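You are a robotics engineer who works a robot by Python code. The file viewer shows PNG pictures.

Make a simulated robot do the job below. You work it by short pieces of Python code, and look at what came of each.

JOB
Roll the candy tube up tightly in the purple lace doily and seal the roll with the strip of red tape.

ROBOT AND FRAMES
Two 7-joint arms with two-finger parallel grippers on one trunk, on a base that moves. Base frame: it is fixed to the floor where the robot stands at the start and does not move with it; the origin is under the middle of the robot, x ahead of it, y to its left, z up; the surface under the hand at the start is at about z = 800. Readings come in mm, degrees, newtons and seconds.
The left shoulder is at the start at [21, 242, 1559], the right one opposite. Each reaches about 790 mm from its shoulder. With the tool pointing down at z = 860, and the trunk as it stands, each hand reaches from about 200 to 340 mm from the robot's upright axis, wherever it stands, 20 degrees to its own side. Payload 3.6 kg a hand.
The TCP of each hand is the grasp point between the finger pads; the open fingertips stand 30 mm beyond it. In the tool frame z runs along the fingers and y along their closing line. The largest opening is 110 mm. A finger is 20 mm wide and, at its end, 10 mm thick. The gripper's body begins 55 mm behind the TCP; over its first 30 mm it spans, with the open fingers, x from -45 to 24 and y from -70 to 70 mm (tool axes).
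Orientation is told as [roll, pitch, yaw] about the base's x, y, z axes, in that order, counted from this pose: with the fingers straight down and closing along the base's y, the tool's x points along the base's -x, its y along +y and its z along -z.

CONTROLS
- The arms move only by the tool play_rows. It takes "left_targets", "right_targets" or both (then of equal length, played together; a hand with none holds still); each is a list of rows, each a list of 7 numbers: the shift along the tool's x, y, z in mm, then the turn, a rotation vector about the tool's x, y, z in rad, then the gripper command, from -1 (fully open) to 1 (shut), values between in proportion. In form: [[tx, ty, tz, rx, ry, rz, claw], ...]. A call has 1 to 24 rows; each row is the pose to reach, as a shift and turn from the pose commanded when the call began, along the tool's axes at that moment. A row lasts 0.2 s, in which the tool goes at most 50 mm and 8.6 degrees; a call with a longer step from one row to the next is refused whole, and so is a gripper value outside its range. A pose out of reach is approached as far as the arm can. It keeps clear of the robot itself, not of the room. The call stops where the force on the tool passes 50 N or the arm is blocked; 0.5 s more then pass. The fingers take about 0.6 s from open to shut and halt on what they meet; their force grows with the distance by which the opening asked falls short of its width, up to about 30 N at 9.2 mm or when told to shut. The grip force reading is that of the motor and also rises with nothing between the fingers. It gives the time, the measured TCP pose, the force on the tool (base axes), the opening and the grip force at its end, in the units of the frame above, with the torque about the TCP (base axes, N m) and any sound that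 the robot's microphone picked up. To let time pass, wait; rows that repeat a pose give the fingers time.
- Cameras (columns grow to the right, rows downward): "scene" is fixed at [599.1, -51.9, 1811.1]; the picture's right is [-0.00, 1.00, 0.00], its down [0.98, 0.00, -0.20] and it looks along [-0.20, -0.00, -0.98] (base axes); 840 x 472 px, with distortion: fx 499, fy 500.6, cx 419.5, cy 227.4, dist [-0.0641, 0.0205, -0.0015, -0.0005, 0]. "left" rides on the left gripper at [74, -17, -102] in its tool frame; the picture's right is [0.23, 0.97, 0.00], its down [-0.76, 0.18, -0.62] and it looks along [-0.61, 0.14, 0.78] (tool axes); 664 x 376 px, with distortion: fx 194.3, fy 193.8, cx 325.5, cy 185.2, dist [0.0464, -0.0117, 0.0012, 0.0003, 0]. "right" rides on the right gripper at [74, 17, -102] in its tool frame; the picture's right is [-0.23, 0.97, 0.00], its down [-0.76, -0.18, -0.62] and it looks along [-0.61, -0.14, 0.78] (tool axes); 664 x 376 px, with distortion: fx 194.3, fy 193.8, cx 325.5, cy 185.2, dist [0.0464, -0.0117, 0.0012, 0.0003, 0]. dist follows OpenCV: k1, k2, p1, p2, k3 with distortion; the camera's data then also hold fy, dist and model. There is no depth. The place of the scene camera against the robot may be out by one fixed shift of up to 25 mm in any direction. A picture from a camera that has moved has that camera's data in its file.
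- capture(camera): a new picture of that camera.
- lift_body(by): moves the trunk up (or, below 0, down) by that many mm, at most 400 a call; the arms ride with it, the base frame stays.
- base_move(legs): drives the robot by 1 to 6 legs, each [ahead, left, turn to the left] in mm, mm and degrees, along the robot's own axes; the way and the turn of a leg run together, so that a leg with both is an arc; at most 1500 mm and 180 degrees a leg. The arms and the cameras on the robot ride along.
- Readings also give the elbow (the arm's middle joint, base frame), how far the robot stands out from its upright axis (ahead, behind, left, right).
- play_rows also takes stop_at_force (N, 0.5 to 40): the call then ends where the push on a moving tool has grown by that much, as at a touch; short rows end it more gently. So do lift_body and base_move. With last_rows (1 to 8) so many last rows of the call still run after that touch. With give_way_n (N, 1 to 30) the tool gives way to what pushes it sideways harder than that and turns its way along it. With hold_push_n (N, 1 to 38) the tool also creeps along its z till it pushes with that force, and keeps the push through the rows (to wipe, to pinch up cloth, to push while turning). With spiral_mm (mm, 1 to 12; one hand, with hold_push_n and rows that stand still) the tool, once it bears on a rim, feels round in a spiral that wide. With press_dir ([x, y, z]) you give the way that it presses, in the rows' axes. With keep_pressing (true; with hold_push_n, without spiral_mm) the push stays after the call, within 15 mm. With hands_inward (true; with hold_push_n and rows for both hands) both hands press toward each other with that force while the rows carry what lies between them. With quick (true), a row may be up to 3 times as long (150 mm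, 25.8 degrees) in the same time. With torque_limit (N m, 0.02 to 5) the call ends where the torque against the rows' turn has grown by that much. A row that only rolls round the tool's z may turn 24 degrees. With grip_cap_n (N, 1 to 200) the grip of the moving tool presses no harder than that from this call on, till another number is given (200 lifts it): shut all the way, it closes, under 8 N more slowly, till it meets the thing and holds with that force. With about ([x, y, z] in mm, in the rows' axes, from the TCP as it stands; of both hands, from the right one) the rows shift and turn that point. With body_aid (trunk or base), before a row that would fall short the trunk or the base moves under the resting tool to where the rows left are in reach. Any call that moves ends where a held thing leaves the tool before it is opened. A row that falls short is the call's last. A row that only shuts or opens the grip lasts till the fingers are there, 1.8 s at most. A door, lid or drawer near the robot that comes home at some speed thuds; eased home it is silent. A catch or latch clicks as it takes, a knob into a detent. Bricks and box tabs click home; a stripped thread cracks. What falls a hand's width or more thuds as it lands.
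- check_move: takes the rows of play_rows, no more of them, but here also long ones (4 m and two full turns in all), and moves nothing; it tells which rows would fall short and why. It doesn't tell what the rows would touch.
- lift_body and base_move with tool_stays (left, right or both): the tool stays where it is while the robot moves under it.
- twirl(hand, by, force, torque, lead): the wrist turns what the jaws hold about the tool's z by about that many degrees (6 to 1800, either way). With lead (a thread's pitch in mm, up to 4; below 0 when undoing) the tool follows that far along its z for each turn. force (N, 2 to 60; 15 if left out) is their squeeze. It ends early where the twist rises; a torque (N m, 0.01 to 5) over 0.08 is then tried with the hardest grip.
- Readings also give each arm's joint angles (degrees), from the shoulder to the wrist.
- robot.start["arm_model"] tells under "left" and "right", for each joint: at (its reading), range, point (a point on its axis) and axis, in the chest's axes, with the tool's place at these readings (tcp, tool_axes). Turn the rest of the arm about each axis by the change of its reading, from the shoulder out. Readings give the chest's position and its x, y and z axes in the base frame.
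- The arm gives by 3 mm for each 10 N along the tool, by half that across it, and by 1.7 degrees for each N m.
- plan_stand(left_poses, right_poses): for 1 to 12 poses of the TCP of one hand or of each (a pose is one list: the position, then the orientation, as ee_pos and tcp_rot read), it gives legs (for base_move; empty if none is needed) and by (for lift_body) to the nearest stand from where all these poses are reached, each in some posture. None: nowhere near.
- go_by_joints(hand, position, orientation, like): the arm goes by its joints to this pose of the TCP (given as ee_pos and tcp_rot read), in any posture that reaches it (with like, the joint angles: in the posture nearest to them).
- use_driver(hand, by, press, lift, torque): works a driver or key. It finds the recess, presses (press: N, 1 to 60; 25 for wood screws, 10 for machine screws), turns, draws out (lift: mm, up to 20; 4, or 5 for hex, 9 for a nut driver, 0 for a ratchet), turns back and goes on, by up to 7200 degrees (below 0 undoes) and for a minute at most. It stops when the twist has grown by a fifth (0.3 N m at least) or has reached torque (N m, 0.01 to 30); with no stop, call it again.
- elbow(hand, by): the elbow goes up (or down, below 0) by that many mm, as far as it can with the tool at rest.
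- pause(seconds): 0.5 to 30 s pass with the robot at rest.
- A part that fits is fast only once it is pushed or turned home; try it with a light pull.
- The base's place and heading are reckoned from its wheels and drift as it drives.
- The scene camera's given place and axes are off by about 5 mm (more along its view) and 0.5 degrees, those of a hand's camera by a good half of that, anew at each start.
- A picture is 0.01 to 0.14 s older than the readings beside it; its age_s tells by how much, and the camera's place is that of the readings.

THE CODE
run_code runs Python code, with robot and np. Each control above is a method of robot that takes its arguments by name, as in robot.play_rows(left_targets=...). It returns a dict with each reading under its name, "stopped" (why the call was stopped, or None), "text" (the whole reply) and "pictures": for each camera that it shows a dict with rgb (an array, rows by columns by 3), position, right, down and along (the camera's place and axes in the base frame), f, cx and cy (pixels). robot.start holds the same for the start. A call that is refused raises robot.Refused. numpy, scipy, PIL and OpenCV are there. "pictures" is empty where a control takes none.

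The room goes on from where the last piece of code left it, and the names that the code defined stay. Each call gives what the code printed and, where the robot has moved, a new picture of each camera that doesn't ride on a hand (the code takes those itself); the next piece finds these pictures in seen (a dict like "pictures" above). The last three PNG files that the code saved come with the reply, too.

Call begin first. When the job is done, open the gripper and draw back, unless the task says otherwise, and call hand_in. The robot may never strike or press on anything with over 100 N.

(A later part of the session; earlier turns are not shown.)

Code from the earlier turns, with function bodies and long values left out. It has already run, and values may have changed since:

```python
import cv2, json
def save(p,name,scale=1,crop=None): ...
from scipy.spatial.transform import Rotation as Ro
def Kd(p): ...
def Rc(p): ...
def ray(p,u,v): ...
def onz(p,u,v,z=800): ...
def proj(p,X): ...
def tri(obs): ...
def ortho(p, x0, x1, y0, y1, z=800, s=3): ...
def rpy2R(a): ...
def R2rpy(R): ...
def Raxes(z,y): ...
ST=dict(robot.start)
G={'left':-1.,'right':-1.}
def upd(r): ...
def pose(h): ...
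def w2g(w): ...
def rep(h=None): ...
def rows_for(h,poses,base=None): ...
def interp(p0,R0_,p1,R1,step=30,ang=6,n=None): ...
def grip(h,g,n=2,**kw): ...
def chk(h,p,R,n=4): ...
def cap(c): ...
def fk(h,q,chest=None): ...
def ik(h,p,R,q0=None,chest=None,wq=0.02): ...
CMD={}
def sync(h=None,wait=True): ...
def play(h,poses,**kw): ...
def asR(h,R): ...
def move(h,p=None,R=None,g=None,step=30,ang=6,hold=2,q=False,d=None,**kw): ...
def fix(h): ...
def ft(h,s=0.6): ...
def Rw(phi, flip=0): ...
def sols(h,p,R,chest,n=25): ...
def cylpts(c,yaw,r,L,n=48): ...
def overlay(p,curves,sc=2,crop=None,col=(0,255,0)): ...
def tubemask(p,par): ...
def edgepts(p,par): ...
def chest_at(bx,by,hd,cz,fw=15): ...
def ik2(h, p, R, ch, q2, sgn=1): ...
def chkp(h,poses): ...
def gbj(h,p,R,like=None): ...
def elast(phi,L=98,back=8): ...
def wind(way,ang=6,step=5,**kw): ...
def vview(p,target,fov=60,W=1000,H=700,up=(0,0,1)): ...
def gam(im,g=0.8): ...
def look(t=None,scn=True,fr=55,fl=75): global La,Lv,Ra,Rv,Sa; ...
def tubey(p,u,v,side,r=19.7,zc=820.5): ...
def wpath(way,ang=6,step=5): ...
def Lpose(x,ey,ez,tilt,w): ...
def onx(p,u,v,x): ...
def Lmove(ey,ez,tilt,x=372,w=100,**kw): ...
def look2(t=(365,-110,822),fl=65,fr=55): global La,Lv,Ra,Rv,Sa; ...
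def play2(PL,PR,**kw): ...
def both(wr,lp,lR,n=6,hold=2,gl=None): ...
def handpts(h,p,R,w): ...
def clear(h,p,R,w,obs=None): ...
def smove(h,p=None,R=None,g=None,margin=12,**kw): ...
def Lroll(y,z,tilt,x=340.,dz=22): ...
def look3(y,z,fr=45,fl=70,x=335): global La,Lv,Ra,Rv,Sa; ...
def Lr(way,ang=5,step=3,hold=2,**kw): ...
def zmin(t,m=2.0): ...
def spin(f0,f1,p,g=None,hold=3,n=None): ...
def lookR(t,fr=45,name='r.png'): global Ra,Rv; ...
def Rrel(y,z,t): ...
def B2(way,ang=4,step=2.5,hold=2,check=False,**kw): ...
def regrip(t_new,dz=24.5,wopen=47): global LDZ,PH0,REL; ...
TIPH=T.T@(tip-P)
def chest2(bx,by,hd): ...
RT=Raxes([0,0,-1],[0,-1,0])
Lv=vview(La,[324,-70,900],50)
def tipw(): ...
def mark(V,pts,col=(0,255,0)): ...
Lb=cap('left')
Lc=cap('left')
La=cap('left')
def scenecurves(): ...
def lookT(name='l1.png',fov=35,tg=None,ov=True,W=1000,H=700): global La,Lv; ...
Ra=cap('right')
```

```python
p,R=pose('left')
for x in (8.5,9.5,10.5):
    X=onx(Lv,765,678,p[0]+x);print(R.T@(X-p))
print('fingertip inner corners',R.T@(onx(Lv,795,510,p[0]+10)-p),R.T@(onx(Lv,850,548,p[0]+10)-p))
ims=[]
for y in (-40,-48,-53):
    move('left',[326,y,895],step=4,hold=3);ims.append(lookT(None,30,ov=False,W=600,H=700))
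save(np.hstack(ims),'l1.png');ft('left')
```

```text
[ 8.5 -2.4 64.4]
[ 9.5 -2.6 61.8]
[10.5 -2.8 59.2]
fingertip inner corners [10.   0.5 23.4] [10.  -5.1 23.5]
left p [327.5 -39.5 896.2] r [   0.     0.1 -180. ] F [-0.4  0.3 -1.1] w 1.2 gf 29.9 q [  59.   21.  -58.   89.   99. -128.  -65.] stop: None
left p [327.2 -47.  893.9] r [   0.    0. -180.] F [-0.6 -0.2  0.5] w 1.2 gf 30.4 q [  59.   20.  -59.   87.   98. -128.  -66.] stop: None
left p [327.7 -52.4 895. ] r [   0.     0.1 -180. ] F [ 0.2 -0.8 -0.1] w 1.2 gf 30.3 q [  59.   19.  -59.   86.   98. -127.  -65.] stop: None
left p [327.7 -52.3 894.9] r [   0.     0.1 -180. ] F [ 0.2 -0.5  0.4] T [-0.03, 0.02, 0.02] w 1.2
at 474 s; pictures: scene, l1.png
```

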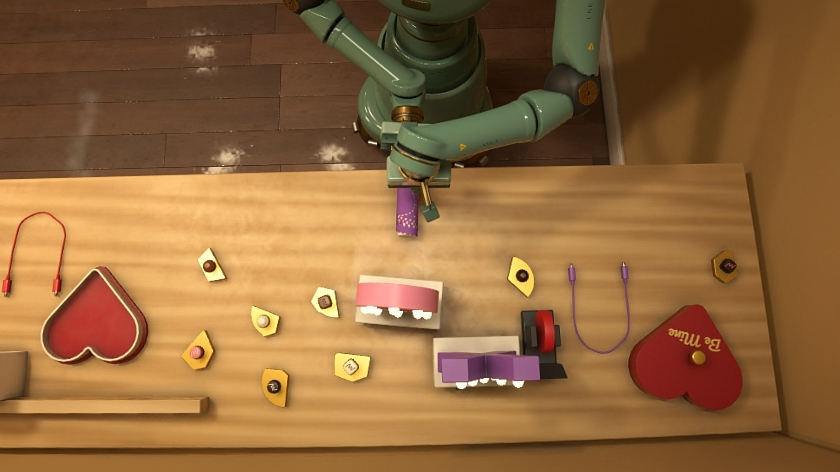

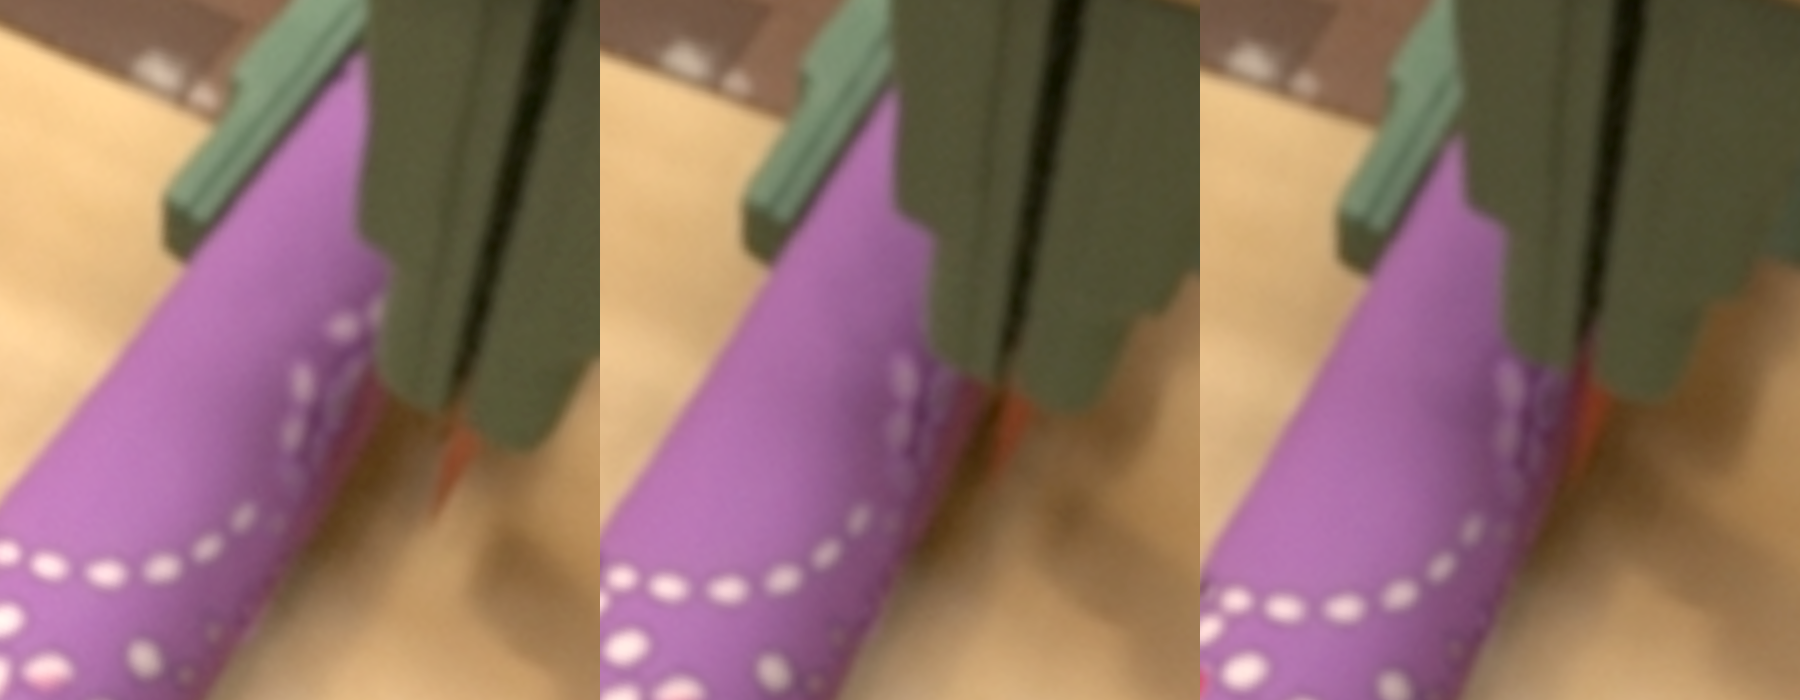

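```python
ims=[]
for t in ([324,-53,893],[324,-57,893],[324,-62,892]):
    move('left',t,step=2,hold=4);ims.append(lookT(None,26,ov=False,W=600,H=700))
save(np.hstack(ims),'l1.png');ft('left')
```

```text
left p [325.2 -51.  893.1] r [   0.    0. -180.] F [ 0.4  0.  -1.2] w 1.2 gf 29.7 q [  59.   19.  -59.   87.   98. -127.  -65.] stop: None
left p [324.9 -56.1 893.6] r [   0.     0.1 -180. ] F [-0.5 -0.5 -0.3] w 1.2 gf 30.0 q [  59.   18.  -59.   86.   98. -127.  -65.] stop: None
left p [326.5 -61.1 891.7] r [   0.    0. -180.] F [-1.   0.1  0.3] w 1.2 gf 29.7 q [  59.   17.  -59.   85.   97. -127.  -66.] stop: None
left p [326.5 -61.  891.7] r [   0.    0. -180.] F [-1.6  0.1  0.3] T [0.05, 0.02, -0.01] w 1.2
at 478 s; pictures: scene, l1.png
```

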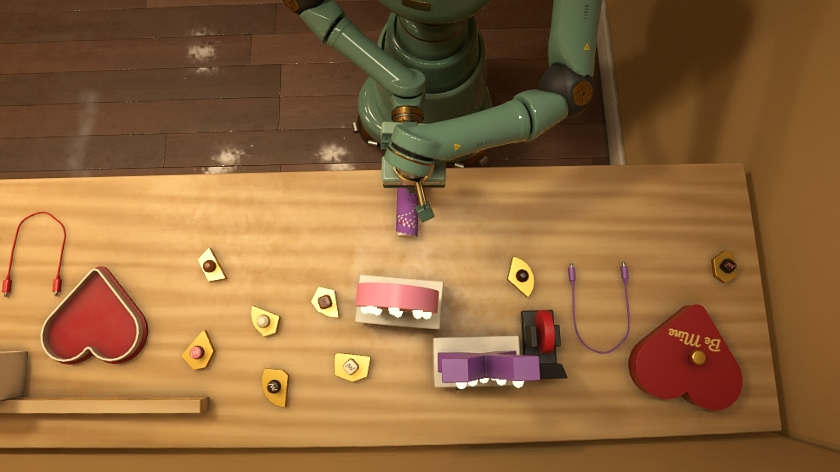

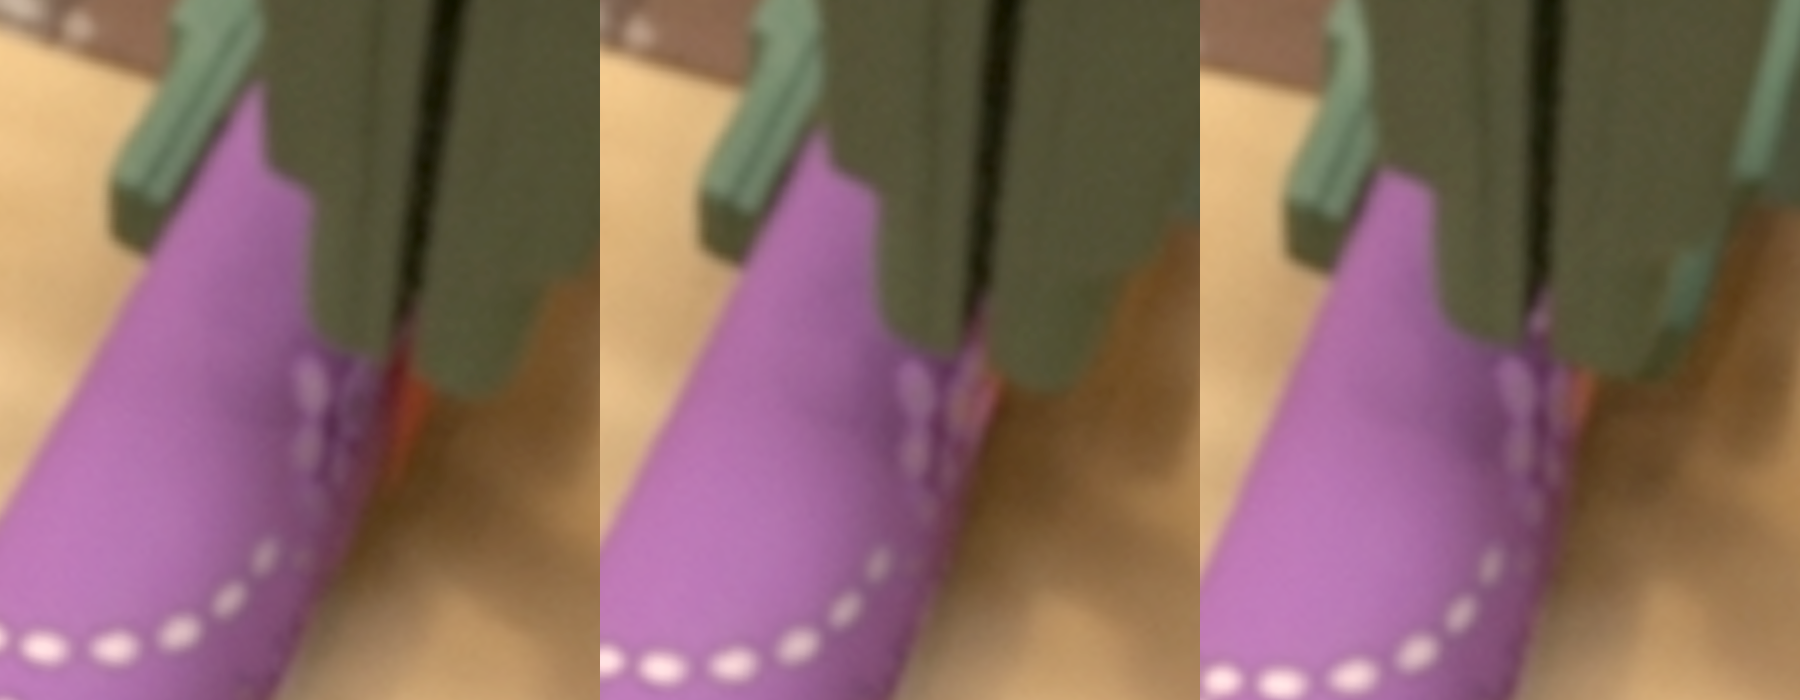

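```python
AX=np.array([-75.6,824.4])
def ex(dy,dz,x=324): return [x,AX[0]+dy,AX[1]+dz+30]
ims=[]
for dy,dz in ((9,36),(4.5,34),(0,30)):
    move('left',ex(dy,dz),step=2,hold=3,q=True);ft('left',0.8);print(pose('left')[0][1:]-AX-[0,30],ST['right_mean force']);ims.append(lookT(None,26,ov=False,W=600,H=700))
save(np.hstack(ims),'l1.png')
```

```text
left p [325.5 -66.  889.8] r [   0.    0. -180.] F [-1.5  0.7 -0.2] T [-0.01, 0.03, 0.08] w 1.2
[ 9.6 35.4] [0.08, -0.64, 0.27]
left p [325.9 -70.2 888. ] r [  -0.1    0.  -180. ] F [-0.6  0.7  0.9] T [0.0, 0.05, 0.02] w 1.2
[ 5.4 33.6] [0.29, -0.44, 0.22]
left p [326.  -74.6 883.8] r [  -0.1    0.1 -180. ] F [-0.1  0.1 -0.3] T [0.02, 0.01, 0.05] w 1.2
[ 1.  29.4] [-0.23, -0.62, 0.37]
at 485 s; pictures: scene, l1.png
```

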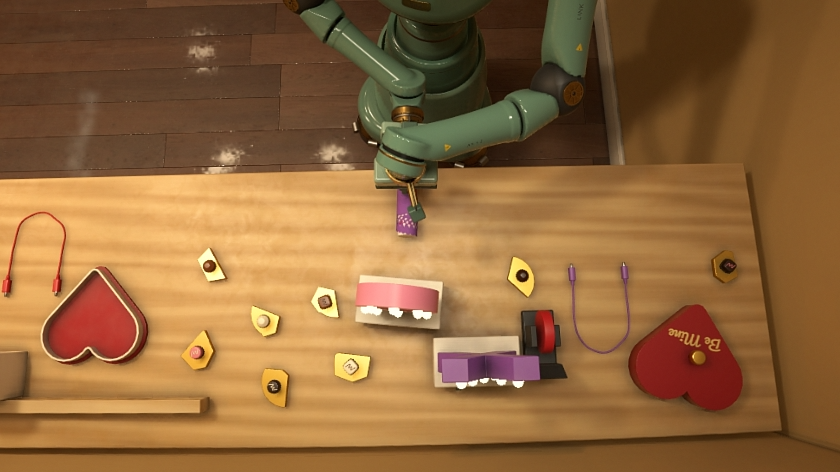

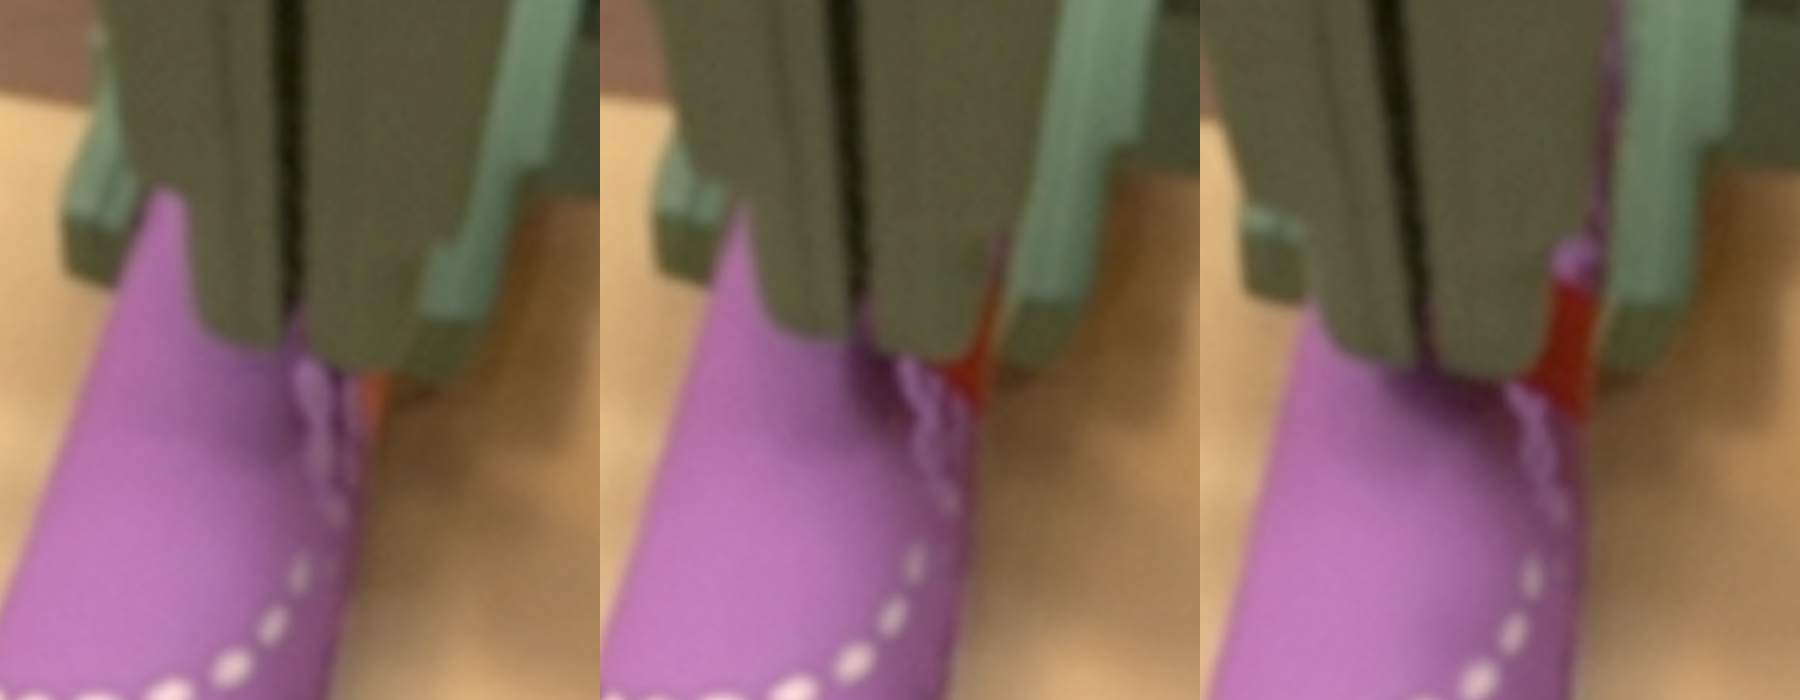

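```python
ims=[]
for dy,dz in ((-3.5,27.5),(-6,26),(-8,25.5)):
    move('left',ex(dy,dz),step=1.5,hold=3,q=True);ft('left',1.0);print(pose('left')[0][1:]-AX-[0,30],ST['left_mean force'],ST['right_mean force'],ST['right_ee_pos']);ims.append(lookT(None,26,ov=False,W=600,H=700))
    if ST['left_mean force'][1]>1.8: break
save(np.hstack(ims),'l1.png')
```

```text
left p [324.8 -78.8 880.4] r [  -0.1    0.1 -180. ] F [1.  0.3 0. ] T [0.03, -0.05, 0.03] w 1.2
[-3.2 26. ] [0.23, 0.73, 0.07] [-0.34, -0.74, 0.25] [280.8, -75.6, 824.3]
left p [325.5 -81.4 879.6] r [  -0.3    0.  -179.9] F [-0.8  2.5 -0.1] T [0.08, 0.04, 0.01] w 1.2
[-5.8 25.2] [-0.62, 2.88, -0.34] [0.58, -2.66, 0.44] [281.0, -75.9, 824.4]
at 489 s; pictures: scene, l1.png
```

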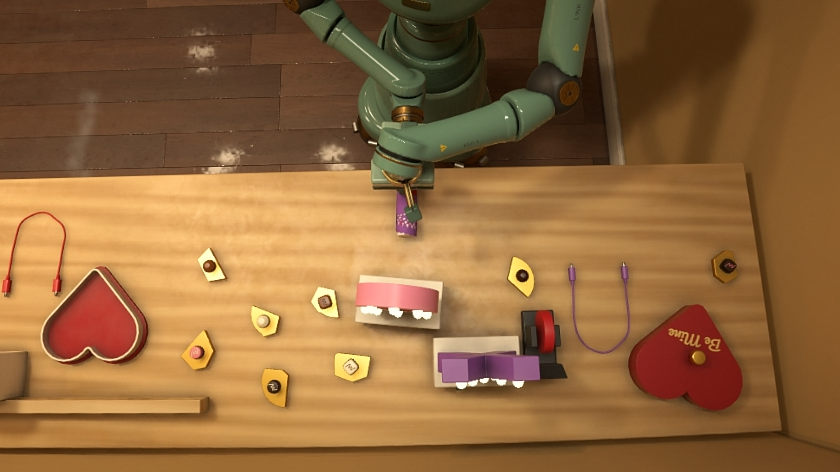

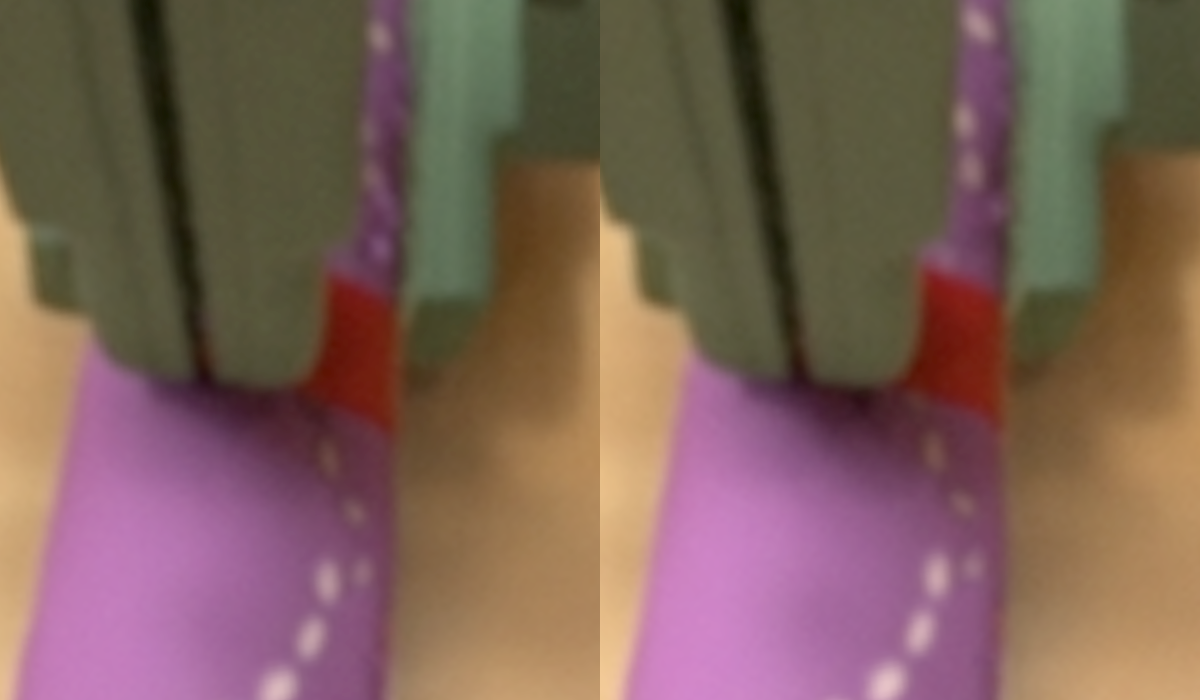

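```python
ims=[]
for dz in (24.5,23,21.5,20,18.5,17):
    move('left',ex(-6.2,dz),step=1.5,hold=2,q=True);ft('left',0.8);print(pose('left')[0][1:]-AX-[0,30],ST['left_mean force'],ST['right_mean force'],ST['right_ee_pos'],ST['right_wrist_torque'])
    if ST['left_mean force'][2]>6: break
lookT('l1.png',30,ov=False)
```

```text
left p [326.5 -82.4 877.1] r [  -0.4    0.  -179.9] F [-0.6  3.8  1.7] T [0.12, 0.03, 0.04] w 1.2
[-6.8 22.7] [-1.03, 3.05, 0.46] [0.85, -2.68, 0.25] [281.1, -76.0, 824.3] [0.05, -0.06, -0.1]
left p [326.4 -83.1 877.2] r [  -0.3   -0.1 -179.9] F [-1.1  2.6  2. ] T [0.11, 0.06, 0.01] w 1.2
[-7.5 22.8] [-1.57, 3.23, 1.37] [0.81, -2.37, -0.5] [281.1, -76.0, 824.1] [0.12, -0.02, -0.08]
left p [326.  -82.  876.7] r [  -0.3   -0.1 -179.9] F [-1.5  3.5  2.9] T [0.14, 0.06, 0.04] w 1.2
[-6.4 22.3] [-1.48, 3.48, 2.38] [1.45, -2.9, -0.58] [281.2, -76.2, 824.0] [0.09, -0.01, -0.09]
left p [325.9 -82.  875.3] r [  -0.4    0.  -179.9] F [-1.9  4.6  4.7] T [0.15, 0.06, 0.04] w 1.2
[-6.4 20.9] [-0.81, 3.81, 4.51] [1.01, -3.27, -1.93] [280.9, -76.1, 822.7] [0.1, -0.07, -0.06]
left p [325.5 -82.9 874.5] r [  -0.3   -0.1 -180. ] F [-2.8  5.1  7.7] T [0.22, 0.13, 0.01] w 1.2
[-7.3 20.1] [-2.48, 4.68, 7.52] [2.74, -2.73, -2.04] [280.9, -76.2, 822.3] [0.16, -0.08, -0.07]
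at 497 s; pictures: scene, l1.png
```

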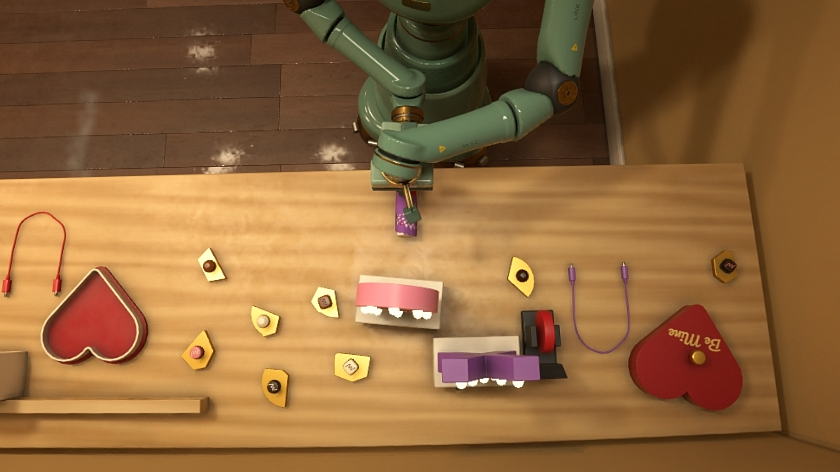

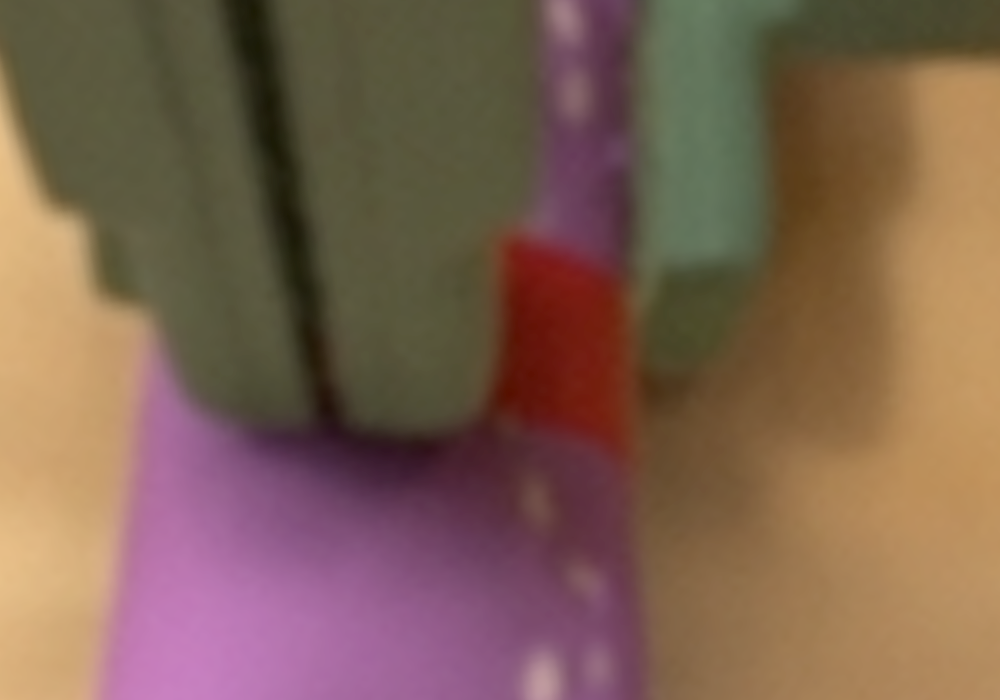

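```python
move('left',ex(-5.5,20.3),step=1.5,hold=2,q=True);ft('left',0.6)
p,R=CMD['left'];ims=[]
for w in (8,16):
    w0=ST['left_grip_width'];p0=CMD['left'][0];p1=p+[0,-(w-1.2)/2,0]
    ps=[(p0+(p1-p0)*k/4,R,w2g(w0+(w-w0)*k/4)) for k in (1,2,3,4,4,4)]
    play('left',ps);ft('left',0.6);print(pose('left')[0][1:]-AX-[0,30],ST['left_mean force'],ST['right_mean force'])
    ims.append(lookT(None,30,ov=False,W=800,H=700))
save(np.hstack(ims),'l1.png')
```

```text
left p [324.6 -80.7 875.9] r [  -0.3    0.1 -179.9] F [1.4 2.3 2.1] T [0.1, -0.06, 0.01] w 1.2
left p [324.9 -85.8 875.4] r [   0.1   -0.1 -179.9] F [0.7 0.  0.2] T [-0.03, 0.02, -0.01] w 7.8
[-10.2  21. ] [-0.06, 0.19, -0.02] [0.28, -0.05, -0.12]
left p [325.4 -89.9 875.4] r [   0.1   -0.2 -179.9] F [ 0.3 -0.9  0.7] T [0.02, -0.01, 0.01] w 15.7
[-14.3  21. ] [-0.28, -0.06, 0.19] [-0.02, -0.35, -0.04]
at 503 s; pictures: scene, l1.png
```

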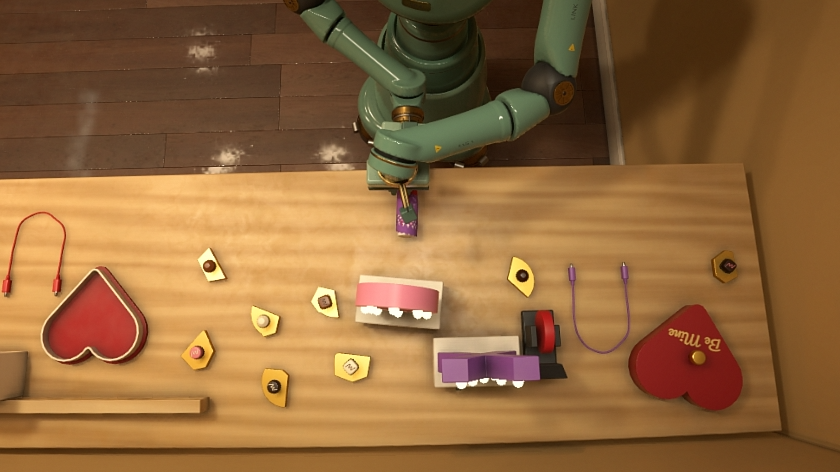

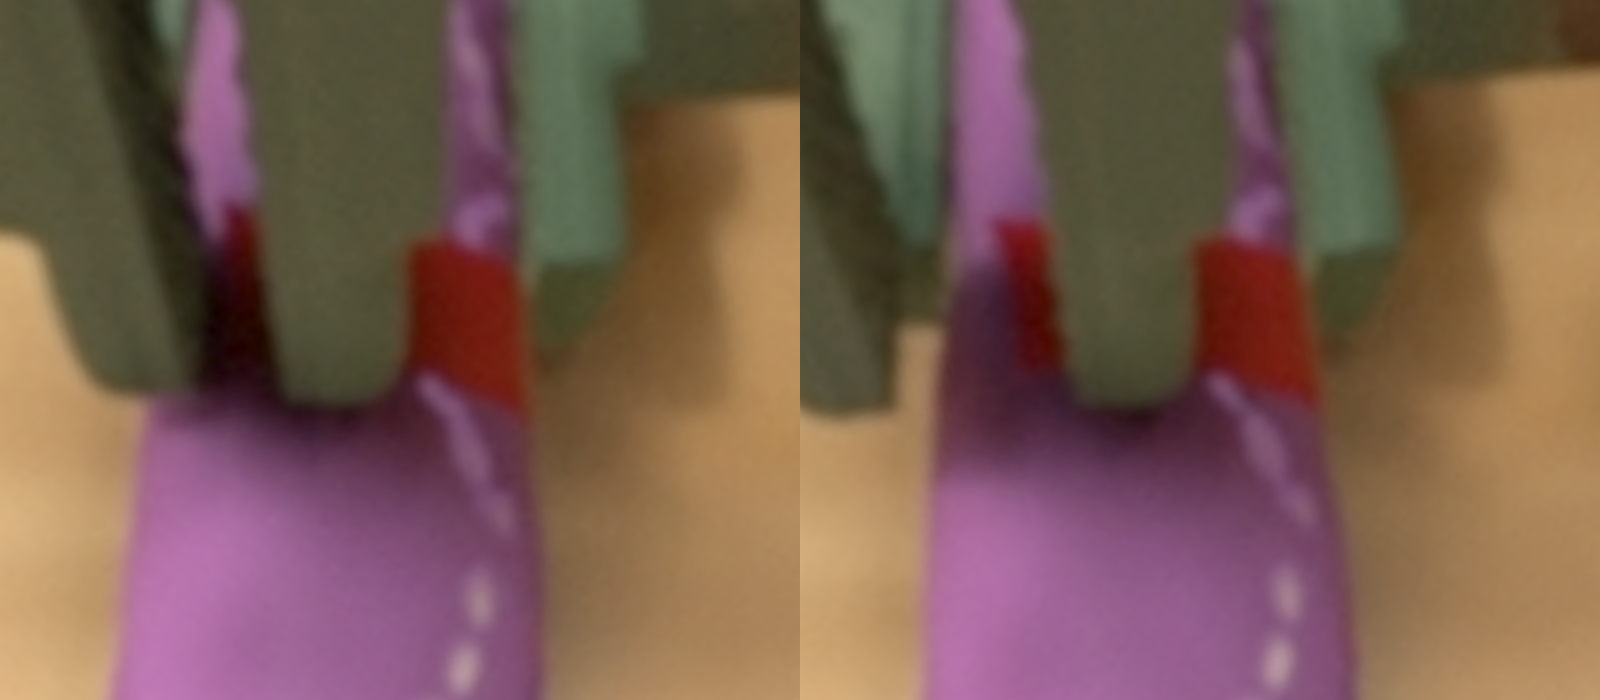

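```python
ims=[]
for dz in (3,4,8):
    move('left',d=[0,0,dz],step=1.5,hold=3,q=True);print(pose('left')[0][1:]-AX-[0,30])
    ims.append(lookT(None,24,ov=False,W=600,H=700))
save(np.hstack(ims),'l1.png')
```

```text
[-11.8  22.7]
[-12.1  25.1]
[-12.5  33.9]
at 507 s; pictures: scene, l1.png
```

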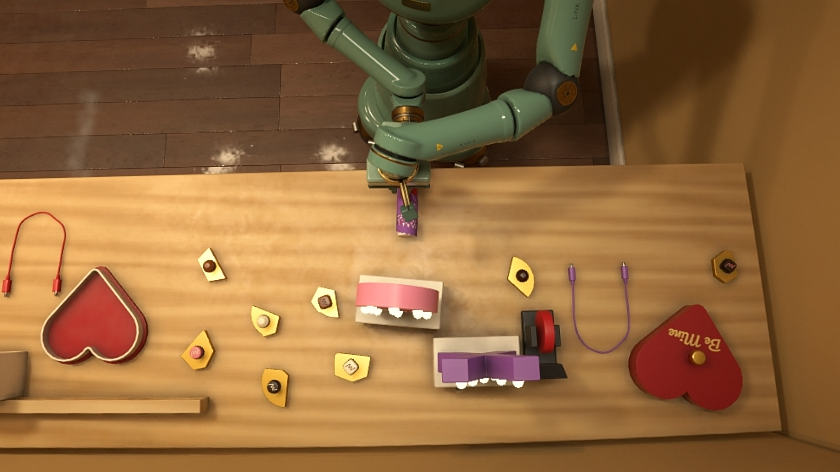

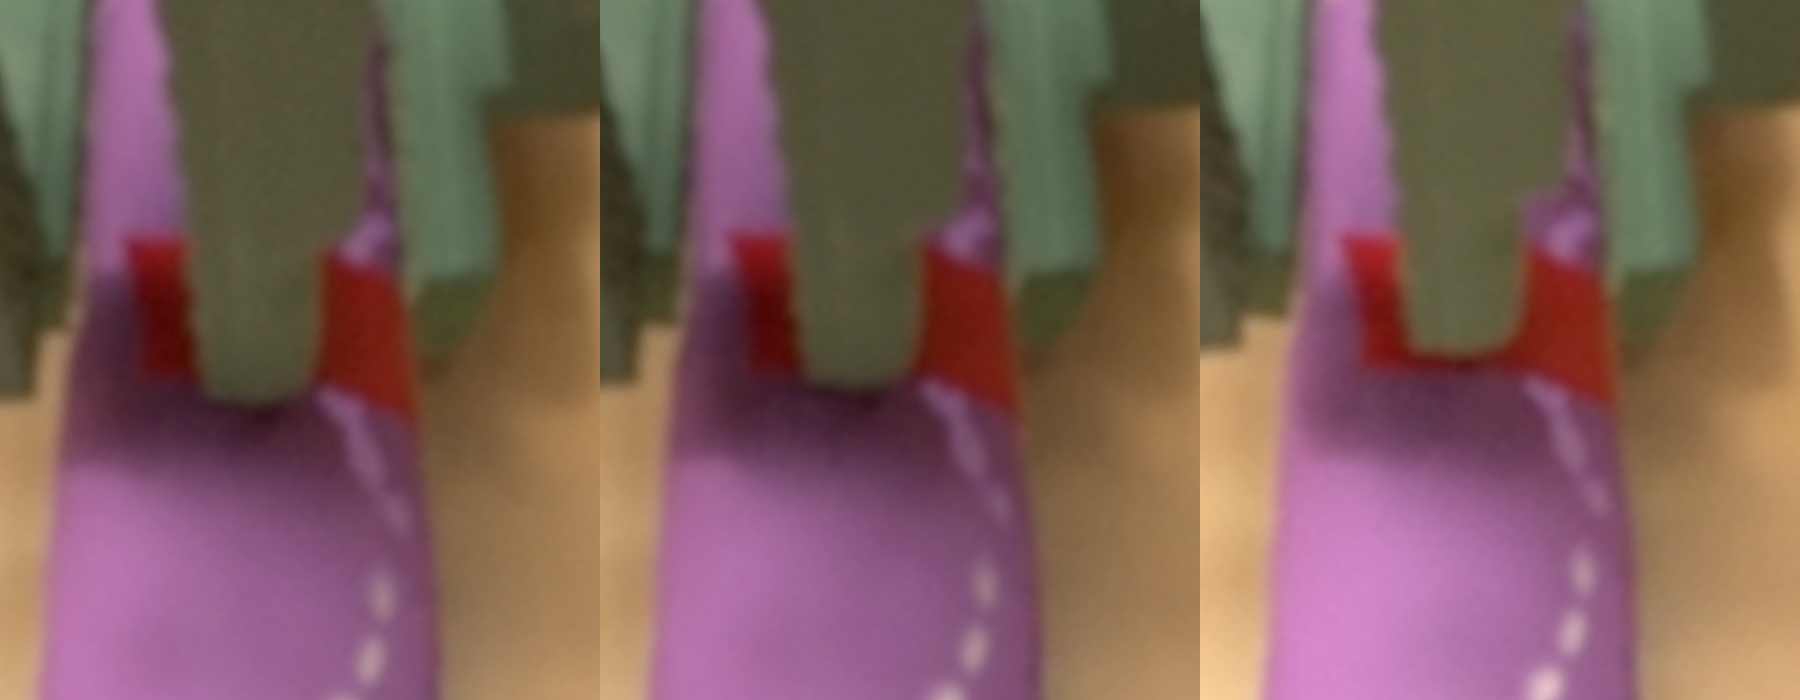

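```python
move('left',[326,-80,905],step=8,hold=1,q=True)
move('left',[326,-76,905],g=w2g(80),step=8,hold=5);A1=lookT(None,26,ov=False,W=700,H=700);La1=La
move('left',[326,-25,925],g=-1,step=15,hold=4);A2=lookT(None,26,ov=False,W=700,H=700);La2=La
save(np.hstack([A1,A2]),'l1.png')
move('left',[326,-125,925],step=20,hold=4);A3=lookT(None,26,ov=False,W=700,H=700);La3=La
move('left',[385,-80,905],step=20,hold=4);A4=lookT(None,26,ov=False,W=700,H=700);La4=La
save(np.hstack([A3,A4]),'l2.png')
```

```text
left p [326.6 -76.6 903.8] r [   0.1   -0.2 -179.9] F [-0.3  0.8  0.5] w 80.5 gf 0.1 q [  62.   15.  -60.   83.   99. -128.  -64.] stop: None
left p [326.4 -24.9 923.4] r [   0.1   -0.2 -179.9] F [ 0.1 -0.9 -0.2] w 110.2 gf 0.1 q [  62.   24.  -59.   93.  106. -132.  -60.] stop: None
left p [ 327.4 -126.   922.8] r [  -0.2    0.1 -179.9] F [ 0.4  0.4 -0.9] w 110.2 gf 0.1 q [  66.    6.  -60.   74.   98. -129.  -63.] stop: None
left p [385.6 -78.8 903.3] r [  -0.2    0.1 -179.9] F [ 0.3 -0.4  0.6] w 110.2 gf 0.1 q [  66.   10.  -56.   66.   92. -122.  -79.] stop: None
at 515 s; pictures: scene, l1.png, l2.png
```

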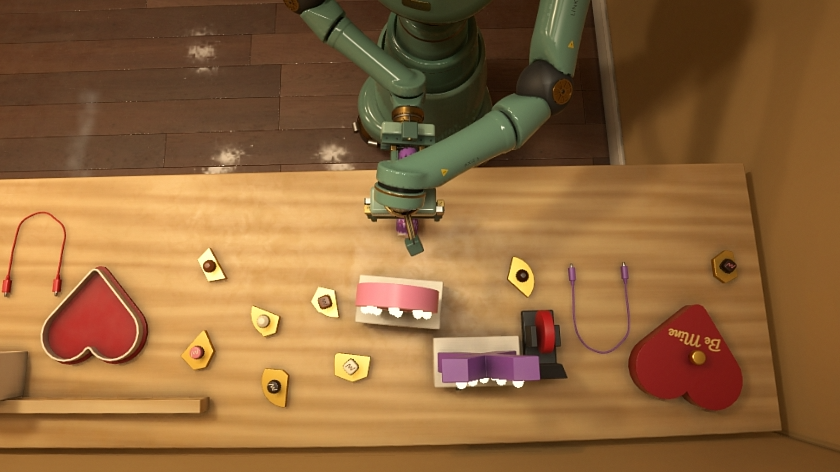

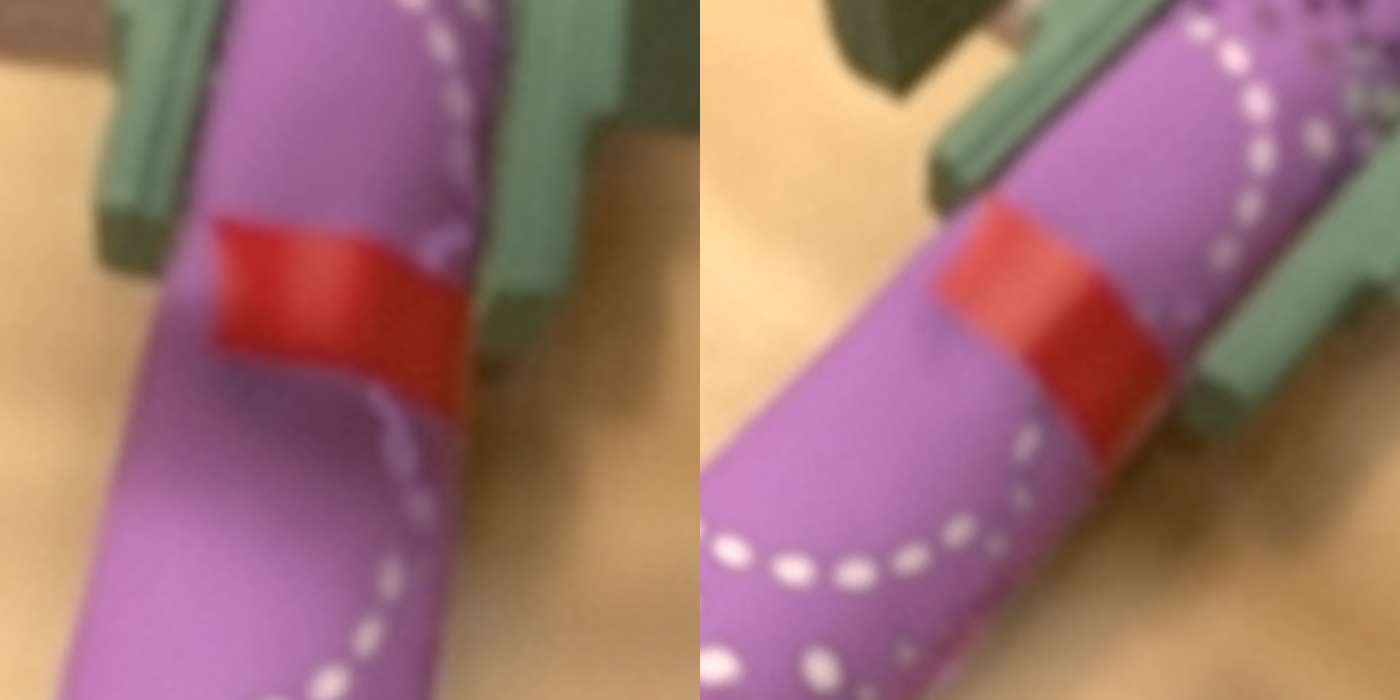

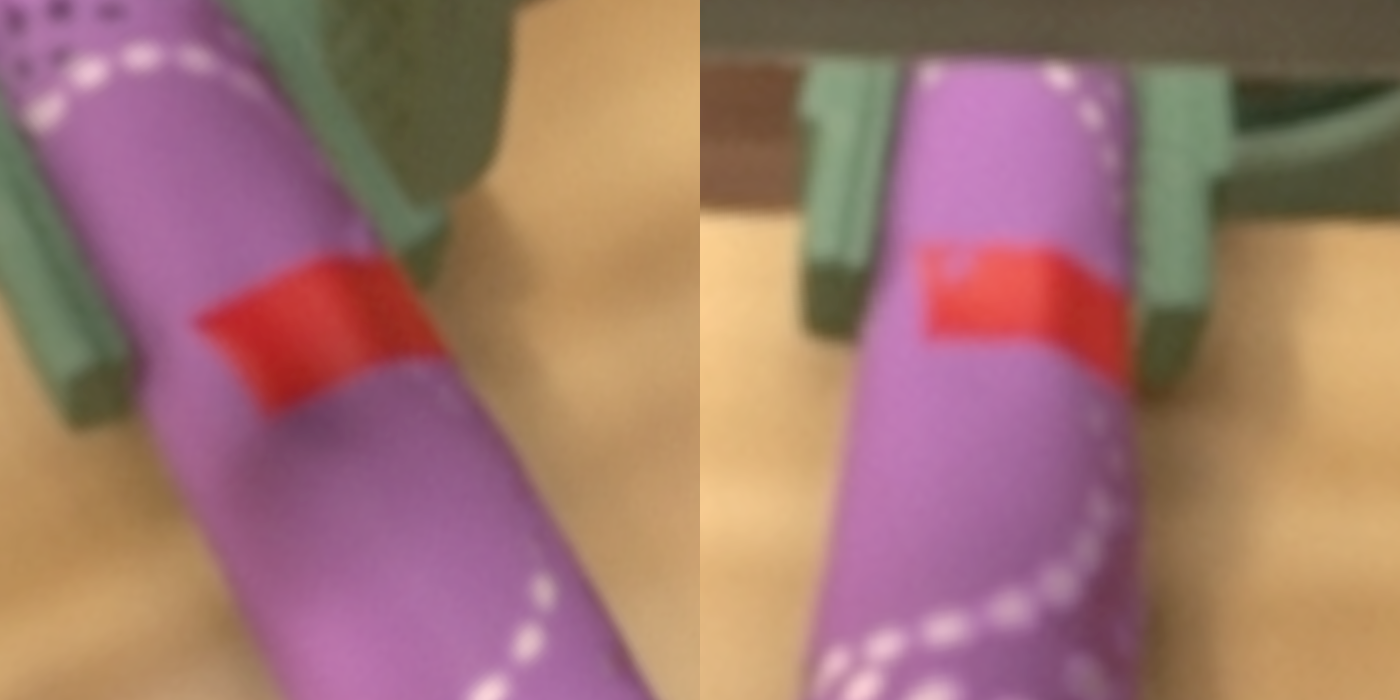

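```python
p,R=pose('right');tg=p+R@[0,0,43]+[0,8,15]
Vs=[vview(L,tg,26,W=700,H=700) for L in (La1,La2,La3,La4)]
ax=p+R@[0,0,43];print(ax)
def rel(X):
    d=X[0]-ax;print(X[0].round(1),X[1],'r',np.hypot(d[1],d[2]).round(1),'phi',np.degrees(np.arctan2(d[1],d[2])).round())
rel(tri([(Vs[0],207,215),(Vs[1],298,190),(Vs[2],192,320),(Vs[3],215,243)]))
rel(tri([(Vs[0],215,347),(Vs[1],232,285),(Vs[2],270,420),(Vs[3],228,338)]))
rel(tri([(Vs[0],375,232),(Vs[1],398,275),(Vs[2],328,255),(Vs[3],355,245)]))
rel(tri([(Vs[0],368,372),(Vs[1],332,362),(Vs[2],380,365),(Vs[3],355,342)]))
move('left',[326,20,905],Ro.from_euler('x',-25,degrees=True).as_matrix()@RT,step=20,hold=4);A5=lookT('l1.png',30,ov=False);La5=La
```

```text
[324.5 -76.2 823.6]
[314.3 -86.8 848.8] [0.1, 0.7, 0.9, 0.8] r 27.3 phi -23.0
[331.3 -83.6 848.4] [0.9, 0.4, 1.0, 0.7] r 25.9 phi -17.0
[315.6 -67.  850.6] [1.0, 0.8, 0.3, 0.9] r 28.6 phi 19.0
[330.5 -66.6 846.4] [1.3, 0.2, 1.2, 1.2] r 24.7 phi 23.0
left p [326.9  20.6 904.1] r [ 24.9   0.3 180. ] F [-0.6  0.   0.3] w 110.2 gf 0.2 q [  41.   36.  -38.  103.   96. -103.  -91.] stop: None
at 517 s; pictures: scene, l1.png
```

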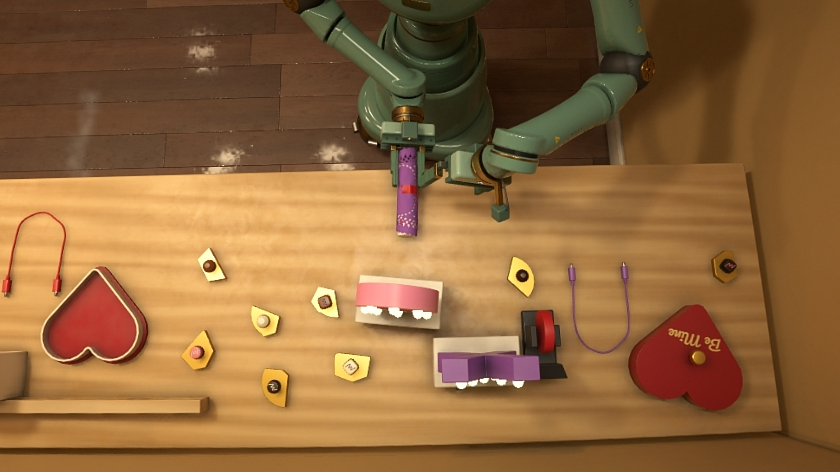

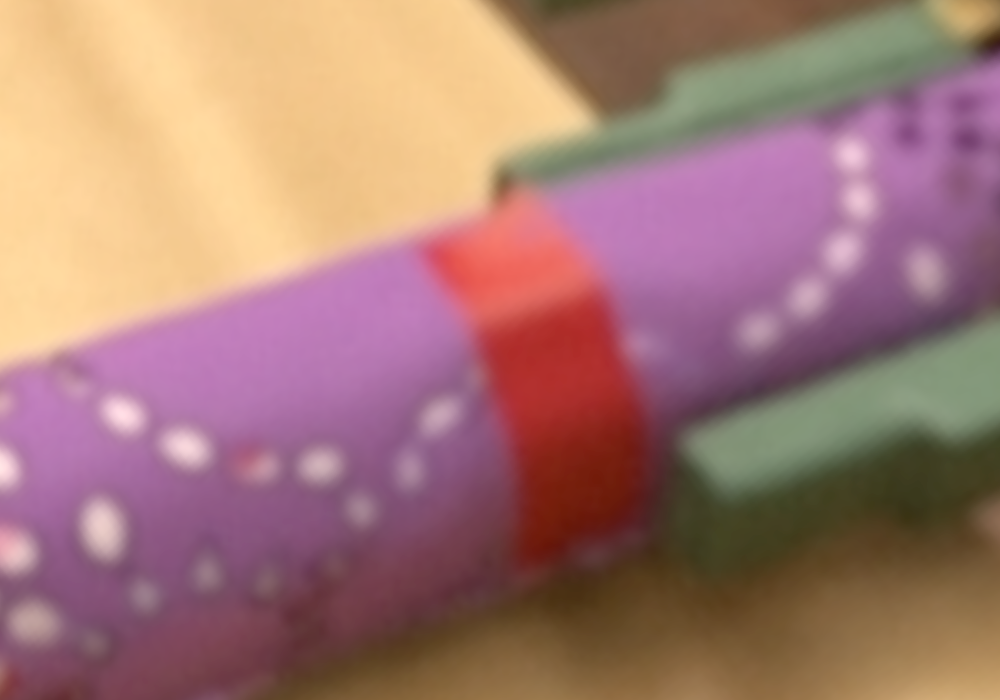

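```python
move('left',[327,-40,960],RT,step=20,hold=1,q=True);move('left',[327,-76,950],RT,step=20,hold=2,q=True)
move('right',[280,-76,868],step=10,hold=3)
spin(98,90,[280,-76,868])
move('left',[327,-76,880],RT,step=12,hold=3)
pr,Rr=pose('right');print(pr+Rr@[0,0,30],pose('left')[0])
lookT('l1.png',40)
```

```text
right p [281.5 -76.4 865.9] r [-90.2 -81.9  90.2] F [ 0.5 -0.3 -0.6] w 40.4 gf 17.7 q [  26.    6.  -73.   84.   89.   64. -109.] stop: None
right p [282.  -76.6 866.3] r [ 150.2  -90.  -150.1] F [-0.4 -0.5 -0.8] w 40.4 gf 17.5 q [  26.    6.  -73.   84.   88.   64. -100.] stop: None
left p [327.8 -76.7 878.9] r [  -0.2   -0.1 -180. ] F [-0.4  0.4 -0.1] w 110.2 gf 0.1 q [  60.   15.  -62.   81.   94. -122.  -68.] stop: None
[312.  -76.7 866.4] [327.8 -76.7 878.9]
at 524 s; pictures: scene, l1.png
```

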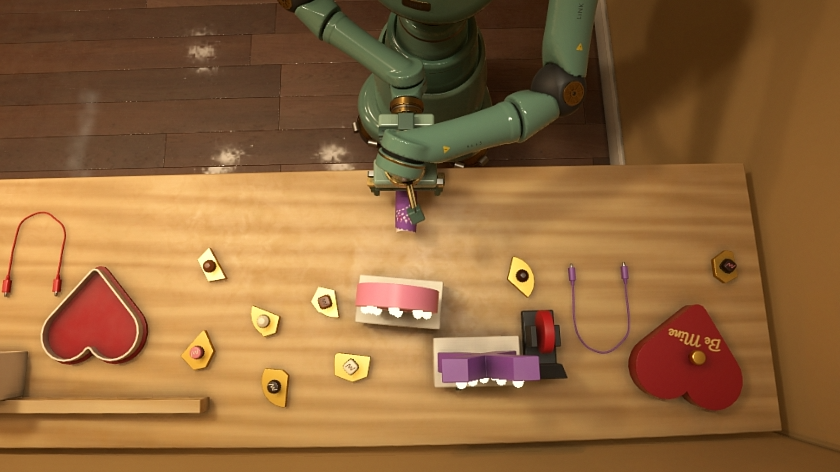

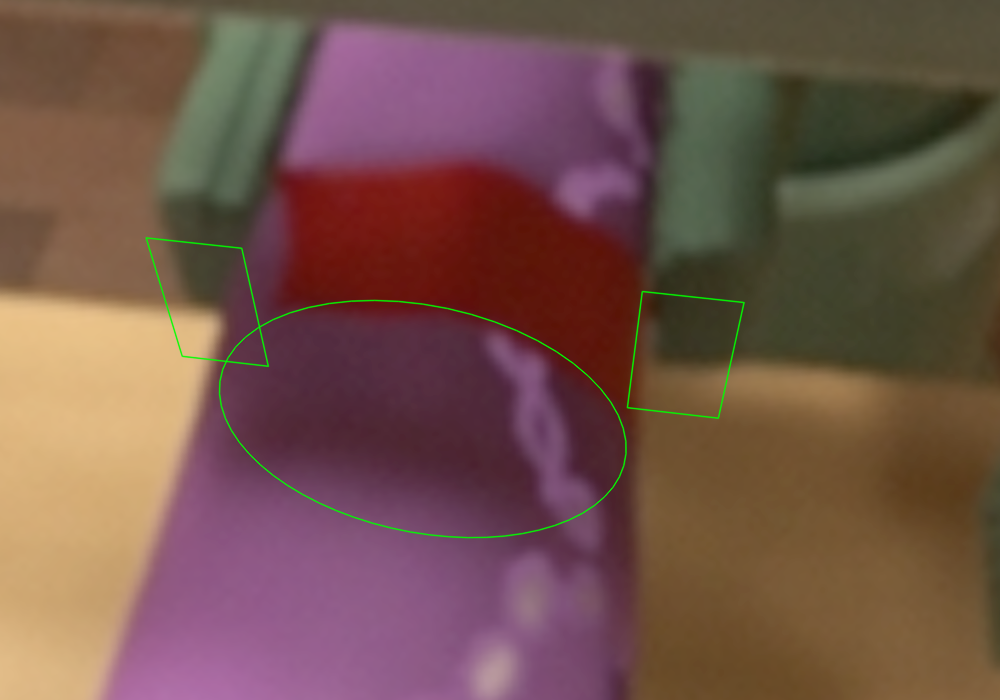

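```python
move('left',d=[-1.5,0,0],g=w2g(64),hold=5)
def squeeze(capn=14,look=False):
    r=upd(robot.play_rows(left_targets=[[0,0,0,0,0,0,1]]*4,grip_cap_n=capn));G['left']=1
    upd(robot.pause(seconds=0.8))
    print('w',ST['left_grip_width'],'gf',ST['left_grip_force'],'FL',ST['left_mean force'],'FR',ST['right_mean force'],'wR',ST['right_grip_width'],'pL',ST['left_ee_pos'],'pR',ST['right_ee_pos'],r['stopped'])
    im=lookT(None,40,ov=False,W=600,H=500,tg=pose('right')[0]+[43,0,8]) if look else None
    upd(robot.play_rows(left_targets=[[0,0,0,0,0,0,w2g(70)]]*3));G['left']=w2g(70)
    return im
PR=[280,-76,868];ims=[]
ims.append(squeeze(look=True))
psi=90
for n in (105,120):
    spin(psi,n,PR);psi=n;ims.append(squeeze(look=True))
save(np.hstack(ims),'l1.png')
```

```text
left p [326.7 -76.1 878.4] r [  -0.2   -0.2 -180. ] F [-0.1 -0.2  0.4] w 64.5 gf 0.1 q [  60.   15.  -62.   81.   95. -122.  -68.] stop: None
w 40.5 gf 12.1 FL [-0.83, -2.59, 0.16] FR [0.79, 2.72, 0.18] wR 40.4 pL [326.7, -76.4, 878.4] pR [282.6, -76.8, 868.0] None
right p [280.3 -77.3 867.8] r [-89.6 -75.1  89.7] F [ 0.  -0.3 -1.2] w 40.4 gf 18.5 q [  26.    6.  -73.   84.   89.   64. -116.] stop: None
w 41.0 gf 11.7 FL [-0.13, -2.51, 0.12] FR [0.11, 2.73, -1.01] wR 40.4 pL [326.6, -76.6, 878.0] pR [280.5, -76.2, 868.0] None
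right p [279.9 -76.9 866.4] r [-89.7 -60.   89.8] F [ 0.6 -0.5 -0.8] w 40.5 gf 18.0 q [  26.    6.  -73.   84.   89.   64. -131.] stop: None
w 40.6 gf 12.0 FL [-0.87, -2.49, 0.61] FR [0.75, 2.68, -1.92] wR 40.5 pL [326.7, -76.3, 878.3] pR [279.9, -75.9, 866.5] None
at 540 s; pictures: scene, l1.png
```

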